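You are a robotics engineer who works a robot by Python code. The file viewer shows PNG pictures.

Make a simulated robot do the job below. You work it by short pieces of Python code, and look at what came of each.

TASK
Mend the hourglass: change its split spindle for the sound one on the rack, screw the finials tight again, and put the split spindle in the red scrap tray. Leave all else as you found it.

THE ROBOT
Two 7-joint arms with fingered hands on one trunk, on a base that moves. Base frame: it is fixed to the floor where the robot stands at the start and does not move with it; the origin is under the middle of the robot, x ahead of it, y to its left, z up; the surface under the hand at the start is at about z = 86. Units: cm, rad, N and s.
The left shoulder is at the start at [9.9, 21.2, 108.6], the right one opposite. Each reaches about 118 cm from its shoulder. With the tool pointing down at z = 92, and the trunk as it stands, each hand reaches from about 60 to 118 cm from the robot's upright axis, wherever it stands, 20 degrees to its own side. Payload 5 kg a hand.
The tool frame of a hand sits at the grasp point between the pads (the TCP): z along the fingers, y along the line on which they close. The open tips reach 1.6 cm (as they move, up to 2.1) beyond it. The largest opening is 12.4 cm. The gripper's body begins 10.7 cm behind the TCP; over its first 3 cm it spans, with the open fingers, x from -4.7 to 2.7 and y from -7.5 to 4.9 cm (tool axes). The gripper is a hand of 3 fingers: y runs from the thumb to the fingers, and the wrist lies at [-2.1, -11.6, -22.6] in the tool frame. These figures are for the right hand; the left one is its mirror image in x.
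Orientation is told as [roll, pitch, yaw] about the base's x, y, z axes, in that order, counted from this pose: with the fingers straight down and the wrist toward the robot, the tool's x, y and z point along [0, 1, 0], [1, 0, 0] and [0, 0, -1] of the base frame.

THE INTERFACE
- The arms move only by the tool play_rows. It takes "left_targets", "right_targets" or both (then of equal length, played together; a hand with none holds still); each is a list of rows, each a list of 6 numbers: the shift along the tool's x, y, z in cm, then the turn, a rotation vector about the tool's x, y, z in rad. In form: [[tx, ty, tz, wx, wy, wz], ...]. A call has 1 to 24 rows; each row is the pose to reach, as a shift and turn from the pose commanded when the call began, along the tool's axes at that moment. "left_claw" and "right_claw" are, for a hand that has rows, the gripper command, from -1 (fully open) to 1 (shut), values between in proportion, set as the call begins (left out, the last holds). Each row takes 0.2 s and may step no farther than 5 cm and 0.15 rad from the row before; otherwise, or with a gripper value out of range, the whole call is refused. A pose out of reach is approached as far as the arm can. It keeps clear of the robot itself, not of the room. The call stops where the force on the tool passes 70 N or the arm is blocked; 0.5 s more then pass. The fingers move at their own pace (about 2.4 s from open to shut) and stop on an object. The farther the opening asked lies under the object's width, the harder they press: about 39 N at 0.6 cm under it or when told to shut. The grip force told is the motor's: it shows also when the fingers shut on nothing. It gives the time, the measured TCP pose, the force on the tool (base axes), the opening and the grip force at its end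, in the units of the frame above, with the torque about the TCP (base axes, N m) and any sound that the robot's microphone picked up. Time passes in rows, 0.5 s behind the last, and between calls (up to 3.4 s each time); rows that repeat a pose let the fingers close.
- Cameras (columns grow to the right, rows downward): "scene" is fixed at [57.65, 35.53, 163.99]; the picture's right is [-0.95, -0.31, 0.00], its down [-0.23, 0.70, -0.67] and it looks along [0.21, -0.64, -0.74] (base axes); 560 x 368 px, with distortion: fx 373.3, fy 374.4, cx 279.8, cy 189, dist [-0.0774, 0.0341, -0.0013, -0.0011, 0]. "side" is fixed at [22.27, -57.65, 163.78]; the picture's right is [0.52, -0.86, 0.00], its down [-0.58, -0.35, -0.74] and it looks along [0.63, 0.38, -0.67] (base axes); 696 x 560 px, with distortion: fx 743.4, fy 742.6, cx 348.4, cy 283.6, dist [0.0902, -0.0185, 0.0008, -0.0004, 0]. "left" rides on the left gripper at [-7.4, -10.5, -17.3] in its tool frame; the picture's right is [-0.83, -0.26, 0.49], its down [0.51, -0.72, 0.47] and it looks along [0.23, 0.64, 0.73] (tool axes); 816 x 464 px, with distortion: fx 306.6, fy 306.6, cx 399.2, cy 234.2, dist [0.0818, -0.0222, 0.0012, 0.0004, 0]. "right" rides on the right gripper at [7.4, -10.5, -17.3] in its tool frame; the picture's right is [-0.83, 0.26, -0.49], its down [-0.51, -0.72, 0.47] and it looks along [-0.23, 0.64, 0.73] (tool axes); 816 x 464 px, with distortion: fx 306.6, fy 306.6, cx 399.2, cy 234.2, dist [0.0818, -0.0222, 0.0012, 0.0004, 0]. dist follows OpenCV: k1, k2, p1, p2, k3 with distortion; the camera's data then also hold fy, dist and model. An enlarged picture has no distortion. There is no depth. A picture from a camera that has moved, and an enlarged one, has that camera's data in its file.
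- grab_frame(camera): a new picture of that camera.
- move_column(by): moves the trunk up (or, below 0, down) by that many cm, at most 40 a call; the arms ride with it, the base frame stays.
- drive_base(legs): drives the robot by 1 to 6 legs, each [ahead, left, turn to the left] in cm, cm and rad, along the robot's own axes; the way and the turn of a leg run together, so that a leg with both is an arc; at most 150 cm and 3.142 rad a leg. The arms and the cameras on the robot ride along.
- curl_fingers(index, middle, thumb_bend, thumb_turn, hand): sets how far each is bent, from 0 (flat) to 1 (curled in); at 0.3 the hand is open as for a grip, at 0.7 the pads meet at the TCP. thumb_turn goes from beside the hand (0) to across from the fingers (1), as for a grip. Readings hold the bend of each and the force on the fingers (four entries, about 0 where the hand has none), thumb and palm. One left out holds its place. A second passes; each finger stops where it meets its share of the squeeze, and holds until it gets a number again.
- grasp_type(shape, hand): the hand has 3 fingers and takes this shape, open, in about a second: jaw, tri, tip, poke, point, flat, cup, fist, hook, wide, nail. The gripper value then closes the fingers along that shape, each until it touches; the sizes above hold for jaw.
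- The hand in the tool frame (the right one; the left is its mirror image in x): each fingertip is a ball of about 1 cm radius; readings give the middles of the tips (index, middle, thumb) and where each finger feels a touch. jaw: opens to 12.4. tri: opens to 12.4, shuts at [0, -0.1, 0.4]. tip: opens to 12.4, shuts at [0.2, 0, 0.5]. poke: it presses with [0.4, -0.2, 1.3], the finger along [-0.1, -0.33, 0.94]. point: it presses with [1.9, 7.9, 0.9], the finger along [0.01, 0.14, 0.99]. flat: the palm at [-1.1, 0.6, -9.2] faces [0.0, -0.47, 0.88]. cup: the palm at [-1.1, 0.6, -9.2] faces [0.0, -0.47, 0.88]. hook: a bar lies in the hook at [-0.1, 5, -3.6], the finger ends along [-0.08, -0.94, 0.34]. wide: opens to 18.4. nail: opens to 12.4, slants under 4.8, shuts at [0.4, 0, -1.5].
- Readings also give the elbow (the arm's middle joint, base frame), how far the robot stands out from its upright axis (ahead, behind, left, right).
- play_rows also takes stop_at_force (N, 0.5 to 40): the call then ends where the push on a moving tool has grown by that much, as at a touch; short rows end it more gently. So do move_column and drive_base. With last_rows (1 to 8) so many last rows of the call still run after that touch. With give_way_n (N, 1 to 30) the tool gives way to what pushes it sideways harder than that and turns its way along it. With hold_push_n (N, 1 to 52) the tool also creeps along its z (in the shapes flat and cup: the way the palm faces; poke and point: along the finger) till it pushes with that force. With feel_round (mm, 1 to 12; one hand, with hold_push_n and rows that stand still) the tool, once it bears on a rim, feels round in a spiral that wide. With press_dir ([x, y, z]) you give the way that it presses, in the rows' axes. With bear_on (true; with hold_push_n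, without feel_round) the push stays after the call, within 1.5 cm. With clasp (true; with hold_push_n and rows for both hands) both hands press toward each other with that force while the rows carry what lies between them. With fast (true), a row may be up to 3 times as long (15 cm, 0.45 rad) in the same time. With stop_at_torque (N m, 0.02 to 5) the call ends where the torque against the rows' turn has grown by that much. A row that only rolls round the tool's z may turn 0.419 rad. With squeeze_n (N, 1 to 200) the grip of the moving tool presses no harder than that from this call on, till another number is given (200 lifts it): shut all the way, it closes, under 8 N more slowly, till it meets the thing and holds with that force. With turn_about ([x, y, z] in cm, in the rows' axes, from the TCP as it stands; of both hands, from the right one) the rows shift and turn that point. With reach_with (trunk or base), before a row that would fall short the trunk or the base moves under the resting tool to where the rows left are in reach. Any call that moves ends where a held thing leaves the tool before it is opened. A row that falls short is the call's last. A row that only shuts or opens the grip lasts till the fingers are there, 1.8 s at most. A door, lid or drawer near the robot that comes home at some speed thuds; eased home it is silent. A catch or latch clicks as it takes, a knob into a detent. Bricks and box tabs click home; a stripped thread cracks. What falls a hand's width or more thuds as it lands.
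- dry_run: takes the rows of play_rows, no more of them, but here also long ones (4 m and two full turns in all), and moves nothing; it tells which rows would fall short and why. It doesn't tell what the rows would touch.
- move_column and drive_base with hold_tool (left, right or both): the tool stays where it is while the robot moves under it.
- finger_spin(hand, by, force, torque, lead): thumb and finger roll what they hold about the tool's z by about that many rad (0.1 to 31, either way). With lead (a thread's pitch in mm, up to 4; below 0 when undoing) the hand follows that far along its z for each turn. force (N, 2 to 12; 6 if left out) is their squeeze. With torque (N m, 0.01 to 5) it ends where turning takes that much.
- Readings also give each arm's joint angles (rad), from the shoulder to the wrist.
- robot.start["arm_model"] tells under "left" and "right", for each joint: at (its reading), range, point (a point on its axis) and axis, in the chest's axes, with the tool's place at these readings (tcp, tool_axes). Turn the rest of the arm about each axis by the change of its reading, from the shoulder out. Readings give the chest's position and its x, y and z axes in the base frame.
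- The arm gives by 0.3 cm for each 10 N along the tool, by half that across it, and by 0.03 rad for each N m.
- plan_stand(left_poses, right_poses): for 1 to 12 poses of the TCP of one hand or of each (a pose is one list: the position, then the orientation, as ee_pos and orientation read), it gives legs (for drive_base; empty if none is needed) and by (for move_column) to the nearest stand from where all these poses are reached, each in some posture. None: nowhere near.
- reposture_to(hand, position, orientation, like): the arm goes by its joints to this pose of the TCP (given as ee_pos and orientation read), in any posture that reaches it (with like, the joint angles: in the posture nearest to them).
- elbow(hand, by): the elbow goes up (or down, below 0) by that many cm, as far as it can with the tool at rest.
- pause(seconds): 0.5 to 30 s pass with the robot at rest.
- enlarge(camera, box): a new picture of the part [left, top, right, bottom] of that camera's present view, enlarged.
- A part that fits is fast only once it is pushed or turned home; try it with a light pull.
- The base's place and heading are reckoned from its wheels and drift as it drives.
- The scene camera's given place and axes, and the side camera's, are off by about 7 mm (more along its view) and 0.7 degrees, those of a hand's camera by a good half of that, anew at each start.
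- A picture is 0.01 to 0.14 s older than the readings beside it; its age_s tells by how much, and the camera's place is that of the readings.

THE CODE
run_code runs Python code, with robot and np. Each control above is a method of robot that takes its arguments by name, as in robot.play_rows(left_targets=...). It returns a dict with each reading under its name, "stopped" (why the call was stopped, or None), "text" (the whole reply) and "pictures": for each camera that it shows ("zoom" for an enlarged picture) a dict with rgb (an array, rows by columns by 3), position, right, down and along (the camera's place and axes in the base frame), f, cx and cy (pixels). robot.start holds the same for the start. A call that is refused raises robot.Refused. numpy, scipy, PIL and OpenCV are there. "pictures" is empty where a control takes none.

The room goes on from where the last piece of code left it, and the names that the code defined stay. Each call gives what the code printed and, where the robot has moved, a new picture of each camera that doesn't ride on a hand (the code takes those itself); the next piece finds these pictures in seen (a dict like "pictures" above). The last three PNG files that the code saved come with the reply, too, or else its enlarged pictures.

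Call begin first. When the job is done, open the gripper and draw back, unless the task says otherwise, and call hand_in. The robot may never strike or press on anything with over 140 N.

Request:
begin()

```text
The code runs in /workdir/runs/start0.
clock: 0.0
left_ee_pos: [65.65, -8.48, 106.21]
left_orientation: [0.001, 0.0, 0.0]
left_wrist_force: [0.0, -0.2, 0.2]
left_ft_torque: [0.02, -0.01, 0.01]
left_gripper_width: 12.35
left_finger_force: 0.1
left_shape: jaw
left_bend: [0.3, 0.3, 0.3, 0.97]
left_finger forces: [0.0, 0.1, 0.0, 0.0, 0.0, 0.0]
left_fingertips: [[-0.87, 7.16, 0.39], [1.62, 7.08, 0.49], [0.03, -7.18, 0.22]]
left_joint angles: [2.173, 0.323, -1.077, 2.002, 1.042, -2.011, 1.396]
left_elbow: [56.34, 33.2, 108.64]
right_ee_pos: [46.2, -51.75, 114.61]
right_orientation: [0.0, 0.0, 0.0]
right_wrist_force: [0.0, 0.3, -0.2]
right_ft_torque: [0.0, 0.0, -0.02]
right_gripper_width: 12.36
right_finger_force: 0.0
right_shape: jaw
right_bend: [0.3, 0.3, 0.3, 0.97]
right_finger forces: [0.0, 0.0, 0.1, 0.0, 0.0, 0.1]
right_fingertips: [[0.89, 7.08, 0.34], [-1.63, 7.13, 0.48], [-0.01, -7.15, 0.18]]
right_joint angles: [0.291, 1.405, 1.239, 2.155, 1.632, -1.827, 0.443]
right_elbow: [9.29, -68.94, 103.99]
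trunk travel left (down, up): [-27.5, 28.8]
robot x, y, heading: [0.11, 0.0, -0.003]
stands out: [75.2, 29.7, 41.6, 76.8]
chest position: [8.29, -0.08, 109.83]
chest axes: [[0.8074, 0.0, -0.59], [0.0, 1.0, 0.0], [0.59, 0.0, 0.8074]]
at 0 s; pictures: scene, side
```

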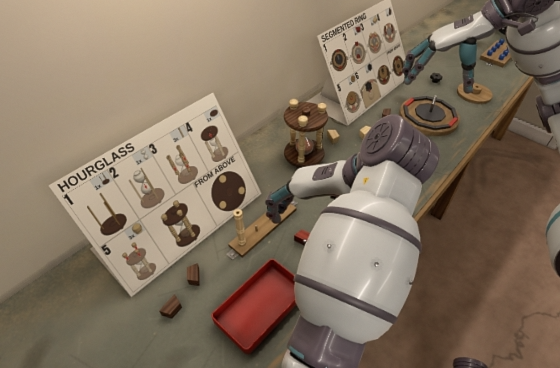

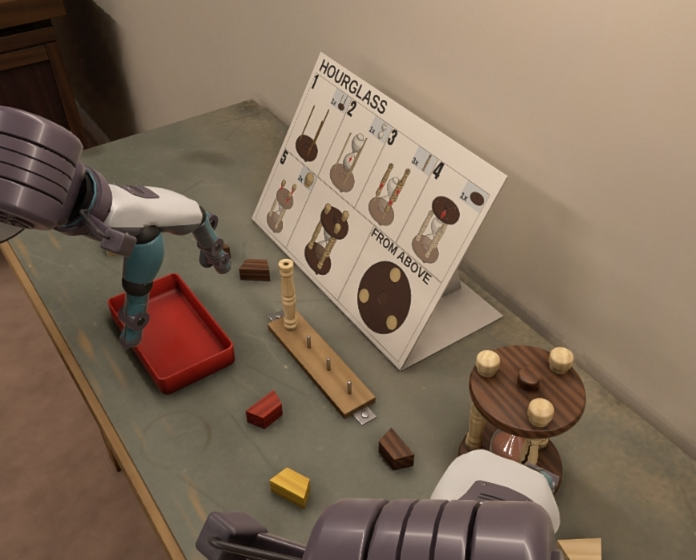

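```python
from PIL import Image
import cv2, os
def save(pic,name,scale=1):
    im=Image.fromarray(np.asarray(pic['rgb']).astype(np.uint8))
    if scale!=1: im=im.resize((int(im.width*scale),int(im.height*scale)),Image.LANCZOS)
    im.save(name)
print(robot.start.keys())
print(robot.start['arm_model'])
r=robot.enlarge(camera='scene',box=[40,80,270,300]); save(r['pictures']['zoom'],'a.png')
print({k:(v if k!='rgb' else v.shape) for k,v in r['pictures']['zoom'].items()})
r=robot.enlarge(camera='side',box=[240,40,520,380]); save(r['pictures']['zoom'],'b.png')
r=robot.enlarge(camera='scene',box=[265,85,355,175]); save(r['pictures']['zoom'],'c.png')
```

```text
dict_keys(['stopped', 'text', 'clock', 'left_ee_pos', 'left_orientation', 'left_wrist_force', 'left_ft_torque', 'left_gripper_width', 'left_finger_force', 'left_shape', 'left_bend', 'left_finger forces', 'left_fingertips', 'left_joint angles', 'left_elbow', 'right_ee_pos', 'right_orientation', 'right_wrist_force', 'right_ft_torque', 'right_gripper_width', 'right_finger_force', 'right_shape', 'right_bend', 'right_finger forces', 'right_fingertips', 'right_joint angles', 'right_elbow', 'trunk travel left (down, up)', 'robot x, y, heading', 'stands out', 'chest position', 'chest axes', 'pictures', 'arm_model'])
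{'left': {'at': [2.17206, 0.32219, -1.07739, 2.00207, 1.04109, -2.0101, 1.39609], 'range': [[-1.15192, 2.96706], [-0.40143, 2.56563], [-2.56563, 2.56563], [0.03491, 2.51327], [-2.86234, 2.86234], [-2.00713, 2.00713], [-3.00197, 3.00197]], 'point': [[2.0, 12.79, 0.0], [2.0, 21.17, 0.0], [13.22, 25.72, 7.7], [39.28, 33.32, 27.64], [36.67, 20.51, 34.08], [25.82, -6.26, 42.31], [31.08, -6.26, 40.71]], 'axis': [[0.0, -1.0, 0.0], [-0.5657, 0.0, 0.8246], [-0.7821, -0.3167, -0.5366], [0.6219, -0.4492, -0.6414], [0.3614, 0.8913, -0.2738], [-0.2852, -0.1739, -0.9425], [-0.9571, -0.0001, 0.2897]], 'slides': [False, False, False, False, False, False, False], 'tcp': [48.47, -8.39, 30.93], 'tool_axes': [[-0.0001, 1.0, 0.0], [0.8074, 0.0001, 0.5901], [0.5901, 0.0, -0.8074]]}, 'right': {'at': [0.29077, 1.40586, 1.23988, 2.15566, 1.63171, -1.82701, 0.44349], 'range': [[-1.15192, 2.96706], [-0.40143, 2.56563], [-2.56563, 2.56563], [0.03491, 2.51327], [-2.86234, 2.86234], [-2.00713, 2.00713], [-3.00197, 3.00197]], 'point': [[2.0, -12.8, 0.0], [2.0, -21.17, 0.0], [2.68, -35.33, -2.26], [4.41, -68.92, -3.99], [4.79, -66.32, 10.36], [5.11, -53.85, 37.67], [10.37, -53.86, 36.08]], 'axis': [[0.0, -1.0, 0.0], [-0.958, 0.0, -0.2867], [0.0471, -0.9864, -0.1574], [-0.9979, -0.0534, 0.036], [0.0106, 0.415, 0.9097], [0.1242, -0.9033, 0.4107], [0.9571, -0.0001, -0.2897]], 'slides': [False, False, False, False, False, False, False], 'tcp': [27.76, -51.72, 26.3], 'tool_axes': [[0.0001, 1.0, 0.0], [0.8074, -0.0001, 0.5901], [0.5901, 0.0, -0.8074]]}}
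{'position': array([ 57.65,  35.53, 163.99]), 'right': array([-0.95  , -0.3123,  0.    ]), 'down': array([-0.2308,  0.702 , -0.6737]), 'along': array([ 0.2104, -0.64  , -0.739 ]), 'f': 609.2, 'cx': 485.8, 'cy': 182.1, 'age_s': 0.11, 'rgb': (369, 560, 3)}
at 0 s; pictures: a.png, b.png, c.png
```

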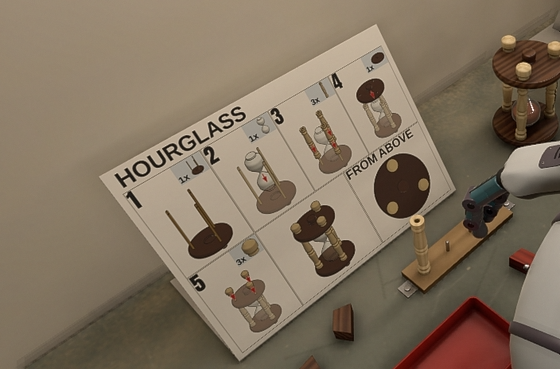

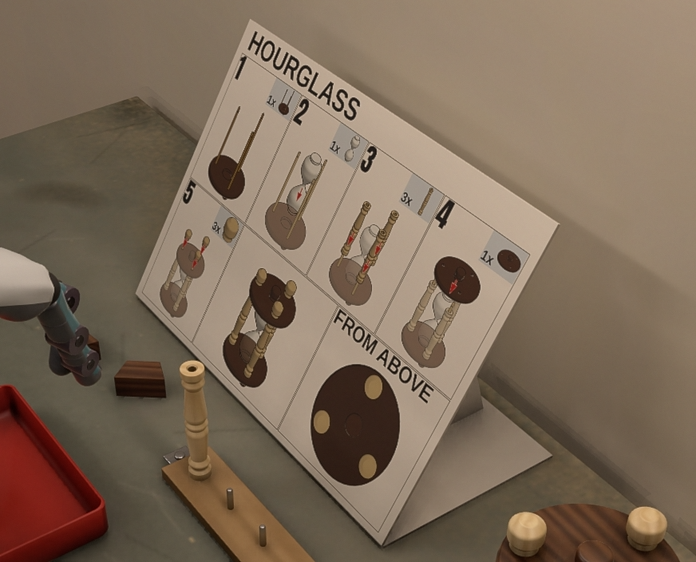

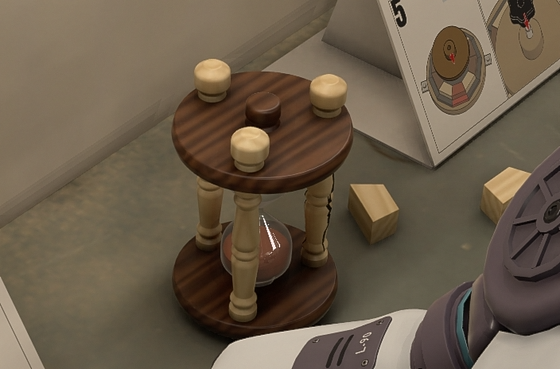

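```python
r=robot.grab_frame(camera='left'); pl=r['pictures']['left']; save(pl,'a.png',1.5)
print({k:(v if k!='rgb' else v.shape) for k,v in pl.items()})
r=robot.grab_frame(camera='right'); pr=r['pictures']['right']; save(pr,'b.png',1.5)
print({k:(v if k!='rgb' else v.shape) for k,v in pr.items()})
r=robot.enlarge(camera='side',box=[430,320,620,520]); save(r['pictures']['zoom'],'c.png')
print(robot.start['pictures']['scene'].keys())
```

```text
{'position': array([ 55.32, -15.7 , 123.63]), 'right': array([-0.2636, -0.8296, -0.4922]), 'down': array([-0.7211,  0.5084, -0.4707]), 'along': array([ 0.6408,  0.2308, -0.7322]), 'f': 306.6, 'cx': 399.2, 'cy': 234.2, 'fy': 306.6, 'dist': array([ 0.0818, -0.0222,  0.0012,  0.0004,  0.    ]), 'model': 'radial', 'age_s': 0.114, 'rgb': (464, 816, 3)}
{'position': array([ 35.73, -44.46, 131.99]), 'right': array([ 0.2611, -0.83  ,  0.4928]), 'down': array([-0.7214, -0.507 , -0.4717]), 'along': array([ 0.6414, -0.2323, -0.7312]), 'f': 306.6, 'cx': 399.2, 'cy': 234.2, 'fy': 306.6, 'dist': array([ 0.0818, -0.0222,  0.0012,  0.0004,  0.    ]), 'model': 'radial', 'age_s': 0.124, 'rgb': (464, 816, 3)}
dict_keys(['position', 'right', 'down', 'along', 'f', 'cx', 'cy', 'fy', 'dist', 'model', 'age_s', 'rgb'])
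at 0 s; pictures: a.png, b.png, c.png
```

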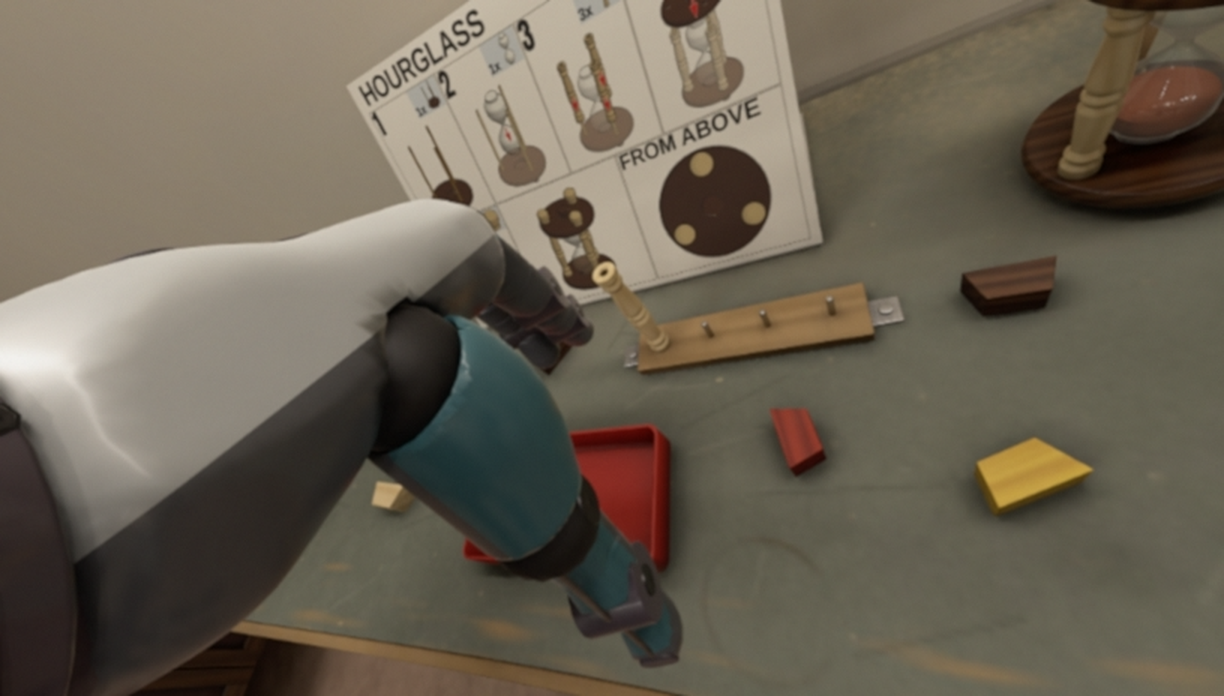

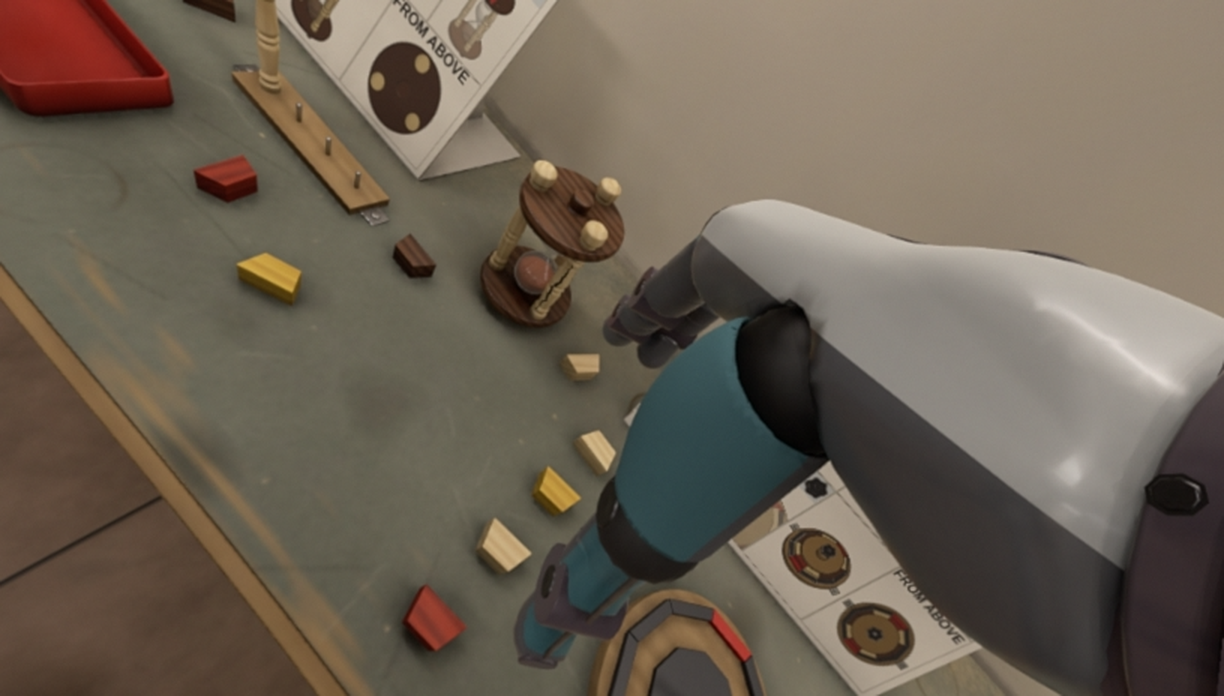

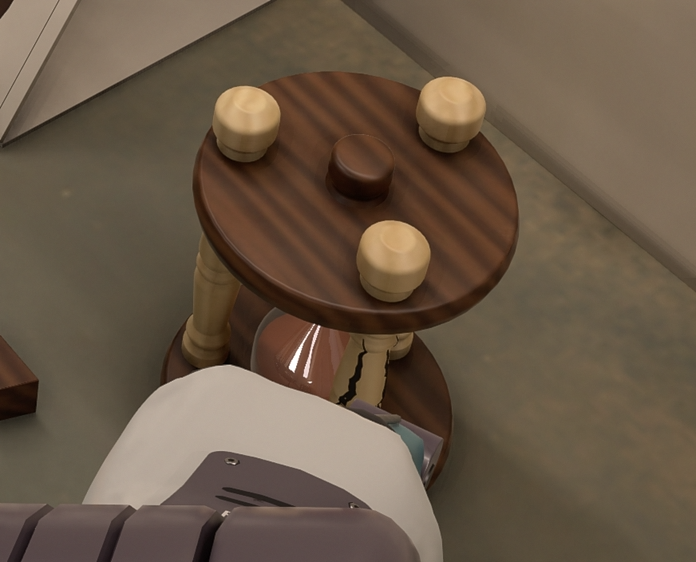

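```python
from scipy.spatial.transform import Rotation as Rot
np.set_printoptions(precision=2,suppress=True,linewidth=160)
def ray(p,u,v):
    fx=p['f']; fy=p.get('fy',fx)
    K=np.array([[fx,0,p['cx']],[0,fy,p['cy']],[0,0,1.]])
    d=np.array(p['dist'],float) if 'dist' in p else np.zeros(5)
    x,y=cv2.undistortPoints(np.array([[[u,v]]],float),K,d)[0,0]
    R=camR(p)
    w=R@np.array([x,y,1.])
    return np.array(p['position'],float),w/np.linalg.norm(w)
def camR(p):
    R=np.c_[p['right'],p['down'],p['along']]
    U,S,Vt=np.linalg.svd(R); return U@Vt
def proj(p,X):
    X=np.atleast_2d(np.array(X,float))
    c=(X-np.array(p['position']))@camR(p)
    fx=p['f']; fy=p.get('fy',fx)
    K=np.array([[fx,0,p['cx']],[0,fy,p['cy']],[0,0,1.]])
    d=np.array(p['dist'],float) if 'dist' in p else np.zeros(5)
    return cv2.projectPoints(c,np.zeros(3),np.zeros(3),K,d)[0][:,0]
def tri(*obs):
    A=np.zeros((3,3));b=np.zeros(3);rs=[]
    for p,u,v in obs:
        o,d=ray(p,u,v);M=np.eye(3)-np.outer(d,d);A+=M;b+=M@o;rs.append((o,M))
    X=np.linalg.solve(A,b)
    return X,[round(float(np.linalg.norm(M@(X-o))),2) for o,M in rs]
def onz(p,u,v,z):
    o,d=ray(p,u,v);return o+d*(z-o[2])/d[2]
zs=r['pictures']['zoom']
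zc=robot.enlarge(camera='scene',box=[265,85,355,175])['pictures']['zoom']
print('finial A (left near)',tri((zs,246,108),(zc,250,140),(pr,543/1.5,169/1.5)))
print('finial B (far)',tri((zs,451,98),(zc,212,70),(pr,610/1.5,185/1.5)))
print('finial C (split)',tri((zs,394,243),(zc,328,86),(pr,595/1.5,231/1.5)))
print('knob',tri((zs,362,154),(zc,263,102),(pr,583/1.5,198/1.5)))
ps=robot.start['pictures']['side'];pc=robot.start['pictures']['scene']
print('spare top',tri((ps,286,263),(pc,238,212),(pl,604/1.5,271/1.5)))
for a,b,c in [((308,338),(298,105),(705,324)),((328,360),(328,139),(763,312)),((349,382),(357,173),(829,298))]:
    print('peg',tri((ps,*a),(pr,b[0]/1.5,b[1]/1.5),(pl,c[0]/1.5,c[1]/1.5)))
for uv in [(108,301),(176,274),(235,345),(165,385)]: print('tray',onz(ps,*uv,88.5))
for uv in [(254,270),(265,410),(290,487),(396,450)]: print('block',onz(ps,*uv,87))
for uv in [(580,366),(597,452),(555,490),(503,545),(433,620)]: print('block',onz(pr,uv[0]/1.5,uv[1]/1.5,87))
print('card',onz(ps,402,369,86),onz(ps,252,218,86),onz(ps,502,315,86))
print('card top',tri((ps,506,177),(pc,213,93)),tri((ps,321,52),(pc,49,183)))
```

```text
finial A (left near) (array([ 76.71, -42.  , 103.93]), [0.61, 0.07, 0.61])
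finial B (far) (array([ 81.26, -48.57, 104.  ]), [0.63, 0.06, 0.62])
finial C (split) (array([ 73.36, -49.24, 103.93]), [0.51, 0.11, 0.54])
knob (array([ 77.12, -46.67, 103.59]), [0.54, 0.07, 0.53])
spare top (array([ 82.96, -11.15,  99.21]), [0.49, 0.17, 0.6])
peg (array([ 81.21, -15.36,  88.95]), [0.77, 0.45, 0.43])
peg (array([ 79.21, -19.94,  88.93]), [0.78, 0.49, 0.41])
peg (array([ 77.23, -24.47,  88.96]), [0.66, 0.46, 0.39])
tray [72.11 13.2  88.5 ]
tray [81.73  8.75 88.5 ]
tray [74.53 -7.97 88.5 ]
tray [64.23 -4.54 88.5 ]
block [89.9   0.31 87.  ]
block [ 68.44 -17.31  87.  ]
block [ 60.79 -26.47  87.  ]
block [ 71.74 -34.71  87.  ]
block [ 71.4  -57.06  87.  ]
block [ 61.73 -62.74  87.  ]
block [ 55.37 -59.42  87.  ]
block [ 48.4  -56.38  87.  ]
block [ 41.21 -53.27  87.  ]
card [ 84.52 -28.82  86.  ] [101.61   9.46  86.  ] [101.55 -36.52  86.  ]
card top (array([ 98.06, -34.69, 111.97]), [0.13, 0.13]) (array([115.51,   3.34, 112.04]), [0.22, 0.22])
at 0 s; pictures: 008_zoom.png
```

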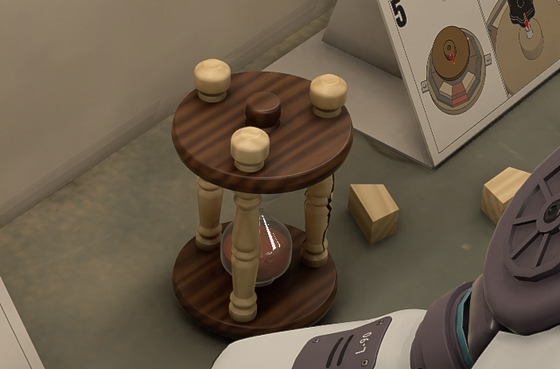

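```python
R0=np.array([[0,1,0],[1,0,0],[0,0,-1.]]).T
def Rm(rpy): return Rot.from_euler('xyz',rpy).as_matrix()@R0
def rpy(R): return Rot.from_matrix(R@R0.T).as_euler('xyz')
S={'r':robot.start}
def upd(r):
    if 'left_ee_pos' in r: S['r']=r
    return r
def pose(h):
    r=S['r']; return np.array(r[h+'_ee_pos'],float),Rm(r[h+'_orientation'])
def show(h,r=None):
    r=r or S['r']
    print(h,'t',r['clock'],'pos',r[h+'_ee_pos'],'ori',r[h+'_orientation'],'F',r[h+'_wrist_force'],'T',r[h+'_ft_torque'],'w',r[h+'_gripper_width'],'gf',r[h+'_finger_force'],'ff',r[h+'_finger forces'],'stop',r['stopped'])
def mkrows(h,p,R,step=3.0,astep=0.1,nmin=1):
    p0,Ra=pose(h)
    d=Ra.T@(np.array(p,float)-p0); w=Rot.from_matrix(Ra.T@R).as_rotvec()
    n=max(nmin,int(np.ceil(np.linalg.norm(d)/step)),int(np.ceil(np.linalg.norm(w)/astep)))
    return d,w,n
def go(h,p,o=None,step=3.0,astep=0.1,hold=0,quiet=False,**kw):
    p0,Ra=pose(h)
    R=Ra if o is None else (o if np.ndim(o)==2 else Rm(o))
    for it in range(10):
        d,w,n=mkrows(h,p,R,step,astep)
        m=min(n,24-hold)
        rows=[list(np.r_[d,w]*(i+1)/n) for i in range(m)]
        if m==n: rows+= [rows[-1]]*hold
        r=upd(robot.play_rows(**{h+'_targets':[[float(x) for x in q] for q in rows]},**kw))
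        if r['stopped'] or m==n: break
    if not quiet or r['stopped']: show(h)
    return r
def dry(h,*poses):
    p0,Ra=pose(h); rows=[]
    for p,o in poses:
        R=o if np.ndim(o)==2 else Rm(o)
        rows.append([float(x) for x in np.r_[Ra.T@(np.array(p,float)-p0),Rot.from_matrix(Ra.T@R).as_rotvec()]])
    r=robot.dry_run(**{h+'_targets':rows}); print(r['text']); return r
def grab(c): return robot.grab_frame(camera=c)['pictures'][c]
def zoom(c,box): return robot.enlarge(camera=c,box=[int(round(b)) for b in box])['pictures']['zoom']
def zoomat(c,X,half_cm,p=None):
    p=p or grab(c)
    u,v=proj(p,X)[0]; dist=(np.array(X)-p['position'])@p['along']
    hh=half_cm*p['f']/dist; H,W=p['rgb'].shape[:2]; hw=hh*W/H
    b=[max(0,u-hw),max(0,v-hh),min(W,u+hw),min(H,v+hh)]
    return zoom(c,b)
dry('right',([66,-52,114],[0,0,0]),([77,-46.6,120],[0,0,-0.4]),([77,-46.6,103],[0,0,-0.4]),([77,-46.6,118],[0,0,0]),([83,-11,112],[0,0,0.2]),([83,-11,97],[0,0,0.2]),([73,2,95],[0,0,0.3]))
dry('left',([77,-46.6,118],[0,0,-0.9]),([77,-46.6,103],[0,0,-0.9]),([77,-46.6,103],[0,0,-1.4]))
dry('left',([70,-30,110],[0,-0.5,-0.9]),([76,-42,94],[0,-0.8,-1.1]))
```

```text
right hand would fall short: row 7 (row 7: the arm would meet the other arm; short by 14.9 cm and 0.087 rad; the last pose is in reach with the trunk moved by 10.0 cm; with reach_with the robot looks for a place from which the rows are in reach)
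right fingertips at the last pose, as now bent (base frame): [[79.5, 5.0, 94.6], [80.3, 2.6, 94.5], [66.1, -0.1, 94.8]]
every row is in reach
left fingertips at the last pose, as now bent (base frame): [[77.3, -53.7, 102.6], [79.8, -53.2, 102.5], [75.8, -39.4, 102.8]]
every row is in reach
left fingertips at the last pose, as now bent (base frame): [[77.6, -47.0, 98.8], [79.9, -45.9, 98.8], [73.8, -37.6, 88.7]]
at 0 s; pictures: scene, side
```

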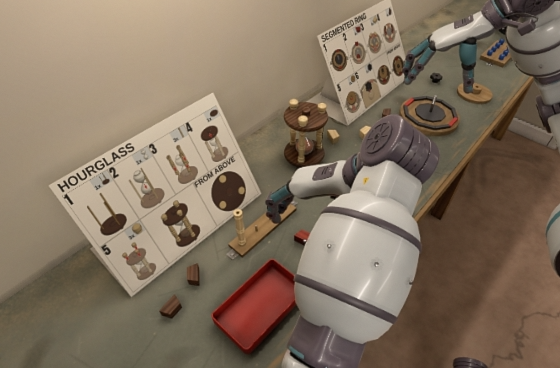

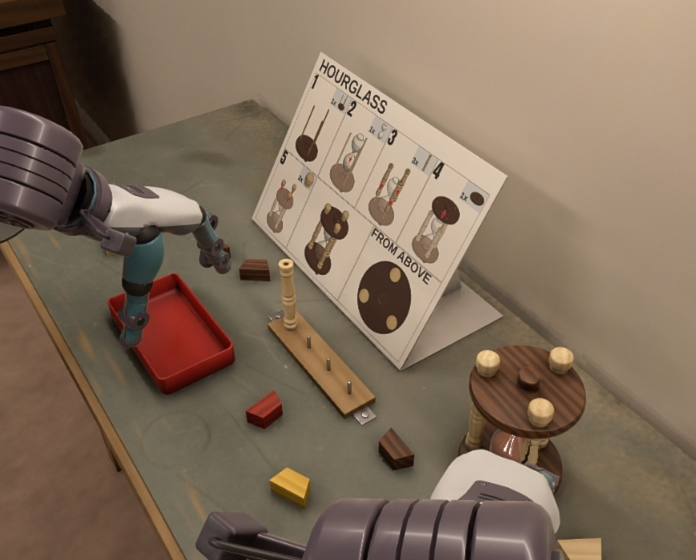

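```python
HC=np.array([77.1,-46.6,100])
V=[]
def view(c,X,half,name=None):
    p=grab(c); z=zoomat(c,X,half,p)
    V.append(dict(c=c,p=p,z=z,pose=pose(c) if c in('left','right') else None))
    if name: save(z,name)
    return len(V)-1
go('right',[66,-53,116],[0,0,0])
print(view('right',HC,11,'a.png')); save(V[-1]['p'],'b.png',1.3)
print(S['r']['text'])
```

```text
right t 2.0 pos [65.89, -53.02, 116.08] ori [0.0, 0.002, 0.0] F [0.2, -0.5, -0.8] T [0.0, -0.02, 0.01] w 12.37 gf 0.0 ff [0.0, 0.1, 0.0, 0.0, 0.0, 0.0] stop None
0
clock: 2.0
left_ee_pos: [65.6, -8.51, 106.24]
left_orientation: [0.001, 0.0, 0.0]
left_wrist_force: [0.0, -1.1, 0.4]
left_ft_torque: [0.0, -0.05, -0.01]
left_gripper_width: 12.33
left_finger_force: 0.0
left_shape: jaw
left_bend: [0.3, 0.3, 0.3, 0.97]
left_finger forces: [0.0, 0.1, 0.0, 0.0, 0.1, 0.1]
left_fingertips: [[-0.87, 7.16, 0.39], [1.62, 7.08, 0.49], [0.03, -7.18, 0.22]]
left_joint angles: [2.173, 0.323, -1.077, 2.002, 1.04, -2.011, 1.396]
left_elbow: [56.43, 33.23, 109.19]
right_ee_pos: [65.89, -53.02, 116.08]
right_orientation: [0.0, 0.002, 0.0]
right_wrist_force: [0.2, -0.5, -0.8]
right_ft_torque: [0.0, -0.02, 0.01]
right_gripper_width: 12.37
right_finger_force: 0.0
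right_shape: jaw
right_bend: [0.3, 0.3, 0.3, 0.97]
right_finger forces: [0.0, 0.1, 0.0, 0.0, 0.0, 0.0]
right_fingertips: [[0.89, 7.08, 0.34], [-1.66, 7.18, 0.52], [-0.01, -7.15, 0.18]]
right_joint angles: [0.147, 1.758, 1.005, 1.778, 1.623, -1.428, 0.368]
right_elbow: [17.1, -67.79, 118.42]
right joints allow a turn about the tool's z of: [2.618, -2.269]
trunk travel left (down, up): [-27.5, 28.8]
robot x, y, heading: [0.11, 0.0, -0.003]
stands out: [75.5, 29.7, 41.6, 75.6]
chest position: [8.24, -0.1, 109.83]
chest axes: [[0.8076, 0.0, -0.5897], [0.0001, 1.0, 0.0002], [0.5897, -0.0002, 0.8076]]
at 2 s; pictures: scene, side, a.png, b.png
```

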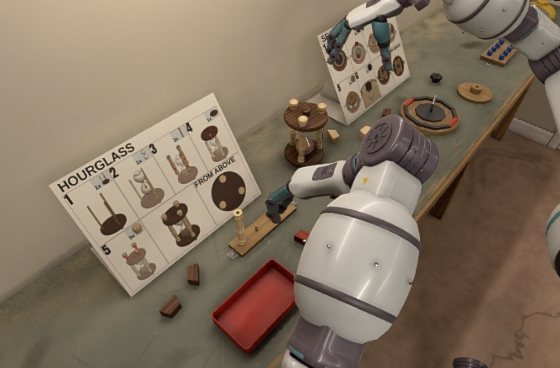

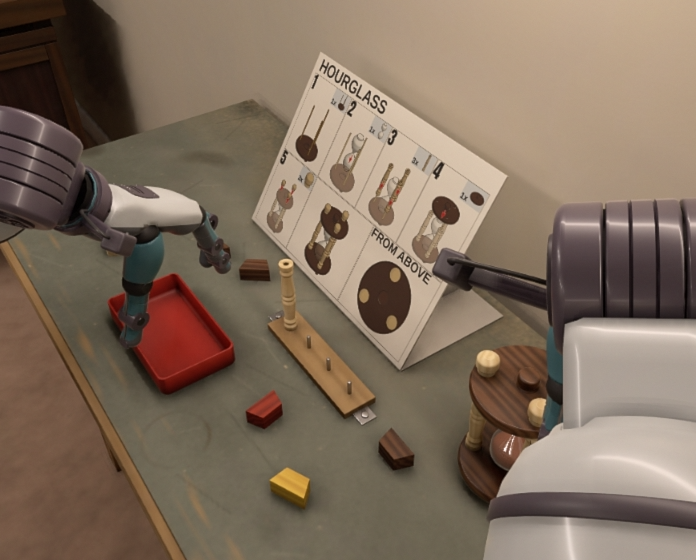

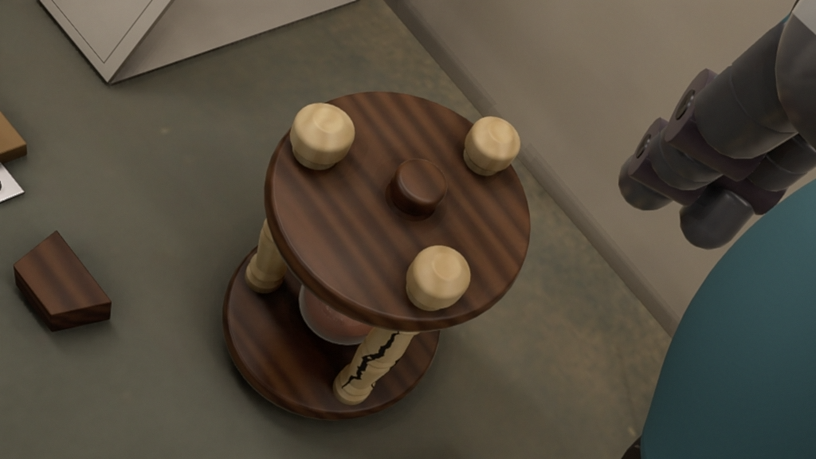

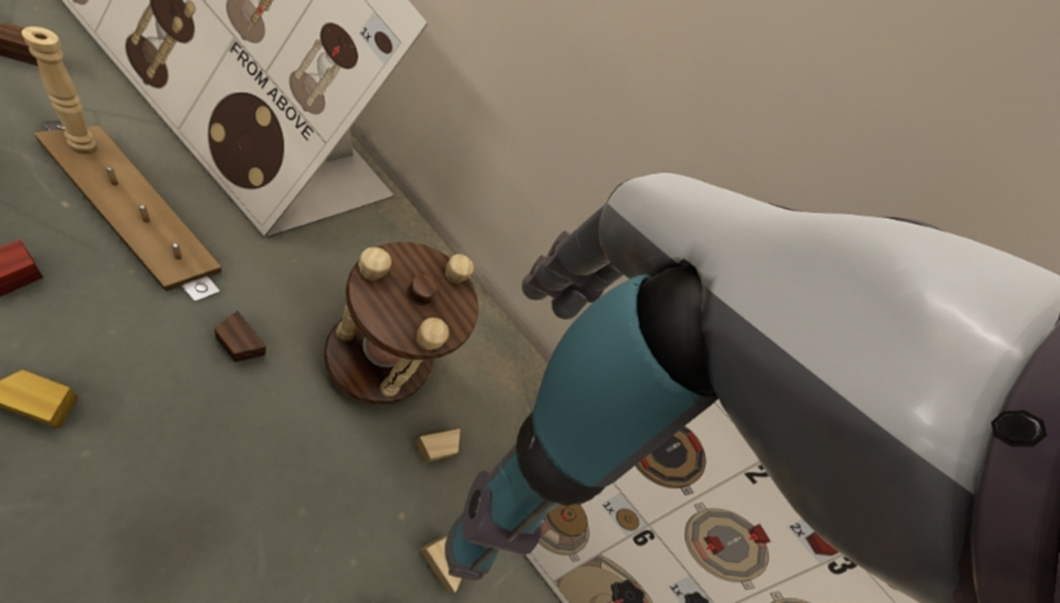

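```python
def calview(c,X):
    p=grab(c); z=zoomat(c,X,16,p)
    V.append(dict(c=c,p=p,z=z,pose=pose(c)))
    return len(V)-1
CT=np.array([78,-36,92.])
for p,o in [([62,-44,118],[0,0,0.5]),([68,-52,120],[0,0,1.0]),([60,-46,118],[0,-0.4,0.5]),([62,-42,118],[0.35,0,0.1]),([66,-38,120],[0,0.25,-0.4]),([62,-44,118],[-0.3,-0.2,0.0])]:
    go('right',p,o); print(calview('right',CT))
ims=[np.asarray(v['p']['rgb']) for v in V[1:]]
Image.fromarray(np.vstack([np.hstack(ims[i:i+2]) for i in (0,2,4)]).astype(np.uint8)).save('a.png')
```

```text
right t 3.9 pos [61.93, -43.89, 117.82] ori [-0.003, -0.004, 0.504] F [-0.1, -0.4, 0.1] T [-0.03, -0.01, 0.05] w 12.37 gf 0.1 ff [0.1, 0.0, 0.0, 0.0, 0.1, 0.1] stop None
1
right t 5.5 pos [68.31, -51.94, 119.84] ori [0.001, 0.0, 0.997] F [0.2, -0.6, -0.6] T [0.0, -0.01, 0.0] w 12.37 gf 0.0 ff [0.0, 0.0, 0.0, 0.0, 0.0, 0.1] stop None
2
right t 7.3 pos [59.96, -46.31, 118.14] ori [-0.002, -0.403, 0.501] F [0.0, 0.1, -0.5] T [-0.01, 0.0, 0.01] w 12.37 gf 0.1 ff [0.0, 0.0, 0.1, 0.0, 0.0, 0.0] stop None
3
right t 9.2 pos [61.93, -41.88, 118.16] ori [0.349, 0.008, 0.099] F [0.0, -0.1, 0.3] T [-0.04, 0.05, 0.0] w 12.37 gf 0.0 ff [0.0, 0.1, 0.0, 0.0, 0.1, 0.0] stop None
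4
right t 11.7 pos [66.23, -37.86, 120.05] ori [0.003, 0.247, -0.395] F [0.0, -0.2, 0.9] T [0.01, 0.03, -0.02] w 12.37 gf 0.1 ff [0.1, 0.0, 0.1, 0.1, 0.1, 0.0] stop None
5
right t 13.6 pos [61.61, -44.06, 117.89] ori [-0.3, -0.201, -0.005] F [-0.1, 0.9, -0.1] T [-0.01, -0.03, -0.01] w 12.37 gf 0.2 ff [0.1, 0.0, 0.1, 0.0, 0.1, 0.0] stop None
6
at 14 s; pictures: scene, side, a.png
```

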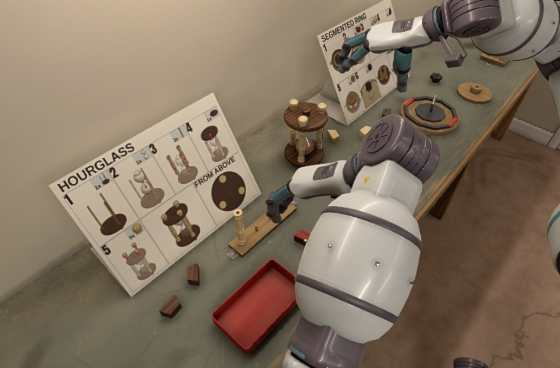

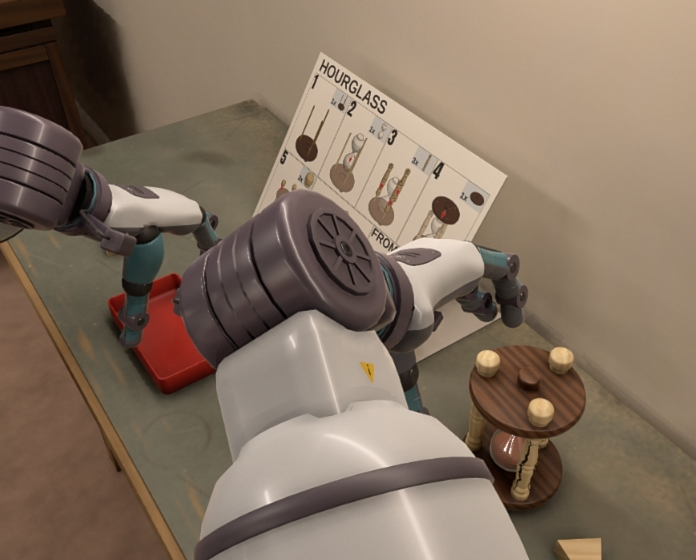

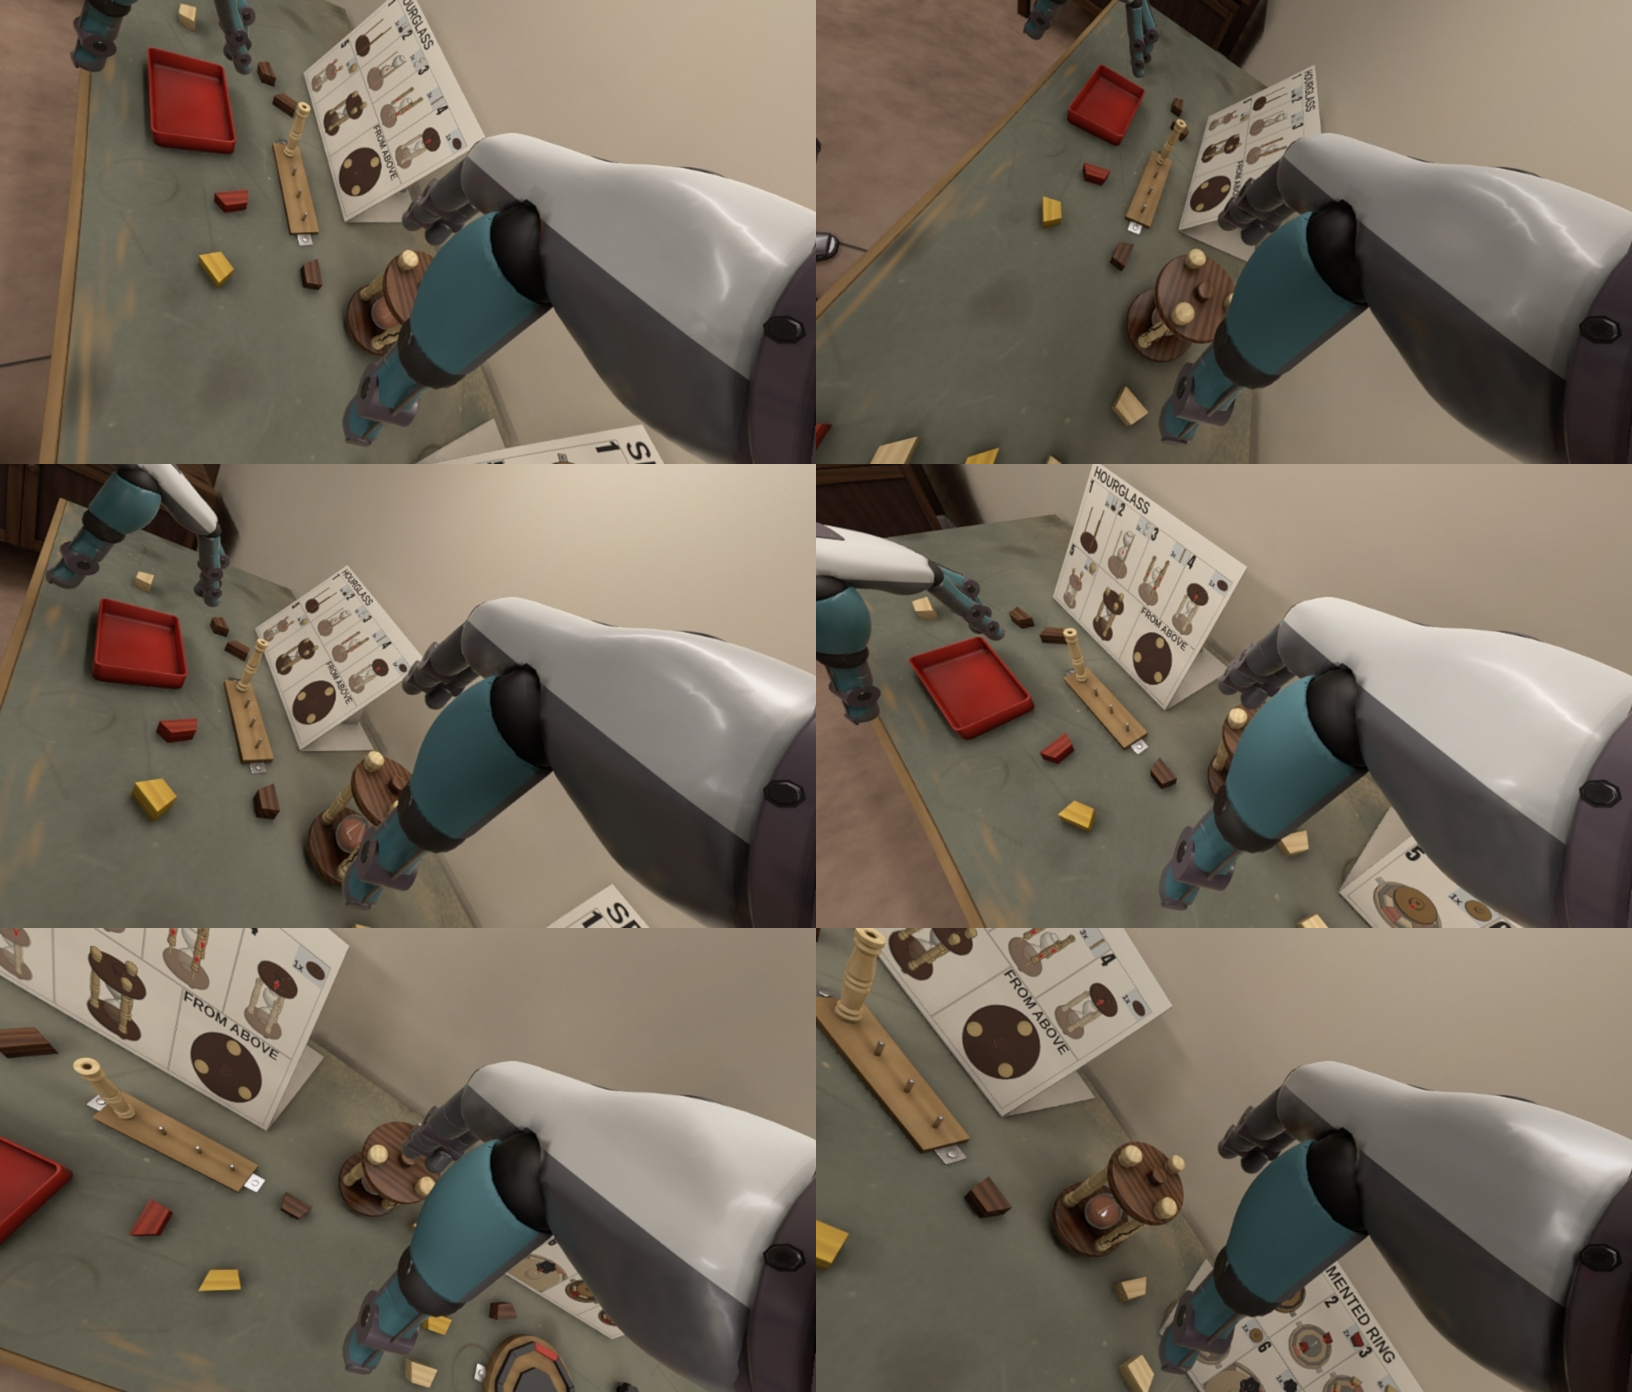

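```python
g=robot.grab_frame(camera='right'); print(g.keys()); print(g['text'][:600])
go('right',[55,-55,118],[0,0,0])
print(calview('right',CT))
for p,o in [([66,-12,116],[0,-0.2,-0.3]),([68,-22,117],[0,-0.3,-0.8]),([68,-20,116],[-0.35,-0.3,-0.3]),([66,-20,114],[0.3,-0.5,-0.6]),([66,-8,114],[0,-0.2,0.2])]:
    go('left',p,o,hold=2); print(calview('left',[82,-30,94]))
ims=[np.asarray(v['p']['rgb']) for v in V[7:]]
Image.fromarray(np.vstack([np.hstack(ims[i:i+2]) for i in (0,2,4)]).astype(np.uint8)).save('a.png')
```

```text
dict_keys(['stopped', 'text', 'taken', 'pictures'])
taken
right t 15.0 pos [54.98, -55.11, 117.9] ori [0.003, 0.002, 0.003] F [0.6, -0.6, 0.0] T [0.05, 0.05, 0.02] w 12.37 gf 0.1 ff [0.1, 0.0, 0.0, 0.1, 0.0, 0.0] stop None
7
left t 16.4 pos [65.87, -11.79, 115.96] ori [0.002, -0.202, -0.298] F [-0.5, -0.2, 0.8] T [0.0, -0.04, 0.01] w 12.34 gf 0.0 ff [0.0, 0.0, 0.1, 0.0, 0.0, 0.1] stop None
8
left t 18.3 pos [68.16, -22.1, 116.94] ori [-0.002, -0.3, -0.8] F [0.1, 0.2, -1.1] T [0.0, -0.03, -0.02] w 12.34 gf 0.0 ff [0.0, 0.0, 0.0, 0.0, 0.1, 0.1] stop None
9
left t 20.3 pos [67.98, -19.91, 116.02] ori [-0.349, -0.301, -0.301] F [0.0, -0.3, 0.0] T [-0.02, 0.01, 0.0] w 12.34 gf 0.1 ff [0.0, 0.0, 0.0, 0.0, 0.1, 0.0] stop None
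10
left t 22.4 pos [65.85, -19.85, 114.04] ori [0.301, -0.501, -0.6] F [-0.8, -0.6, 0.7] T [0.04, 0.03, -0.04] w 12.34 gf 0.0 ff [0.0, 0.0, 0.1, 0.0, 0.0, 0.0] stop None
11
left t 24.8 pos [66.28, -8.28, 114.06] ori [0.0, -0.195, 0.202] F [0.9, -0.4, 0.0] T [0.01, 0.03, 0.02] w 12.34 gf 0.3 ff [0.0, 0.1, 0.1, 0.1, 0.0, 0.0] stop None
12
at 25 s; pictures: scene, side, a.png
```

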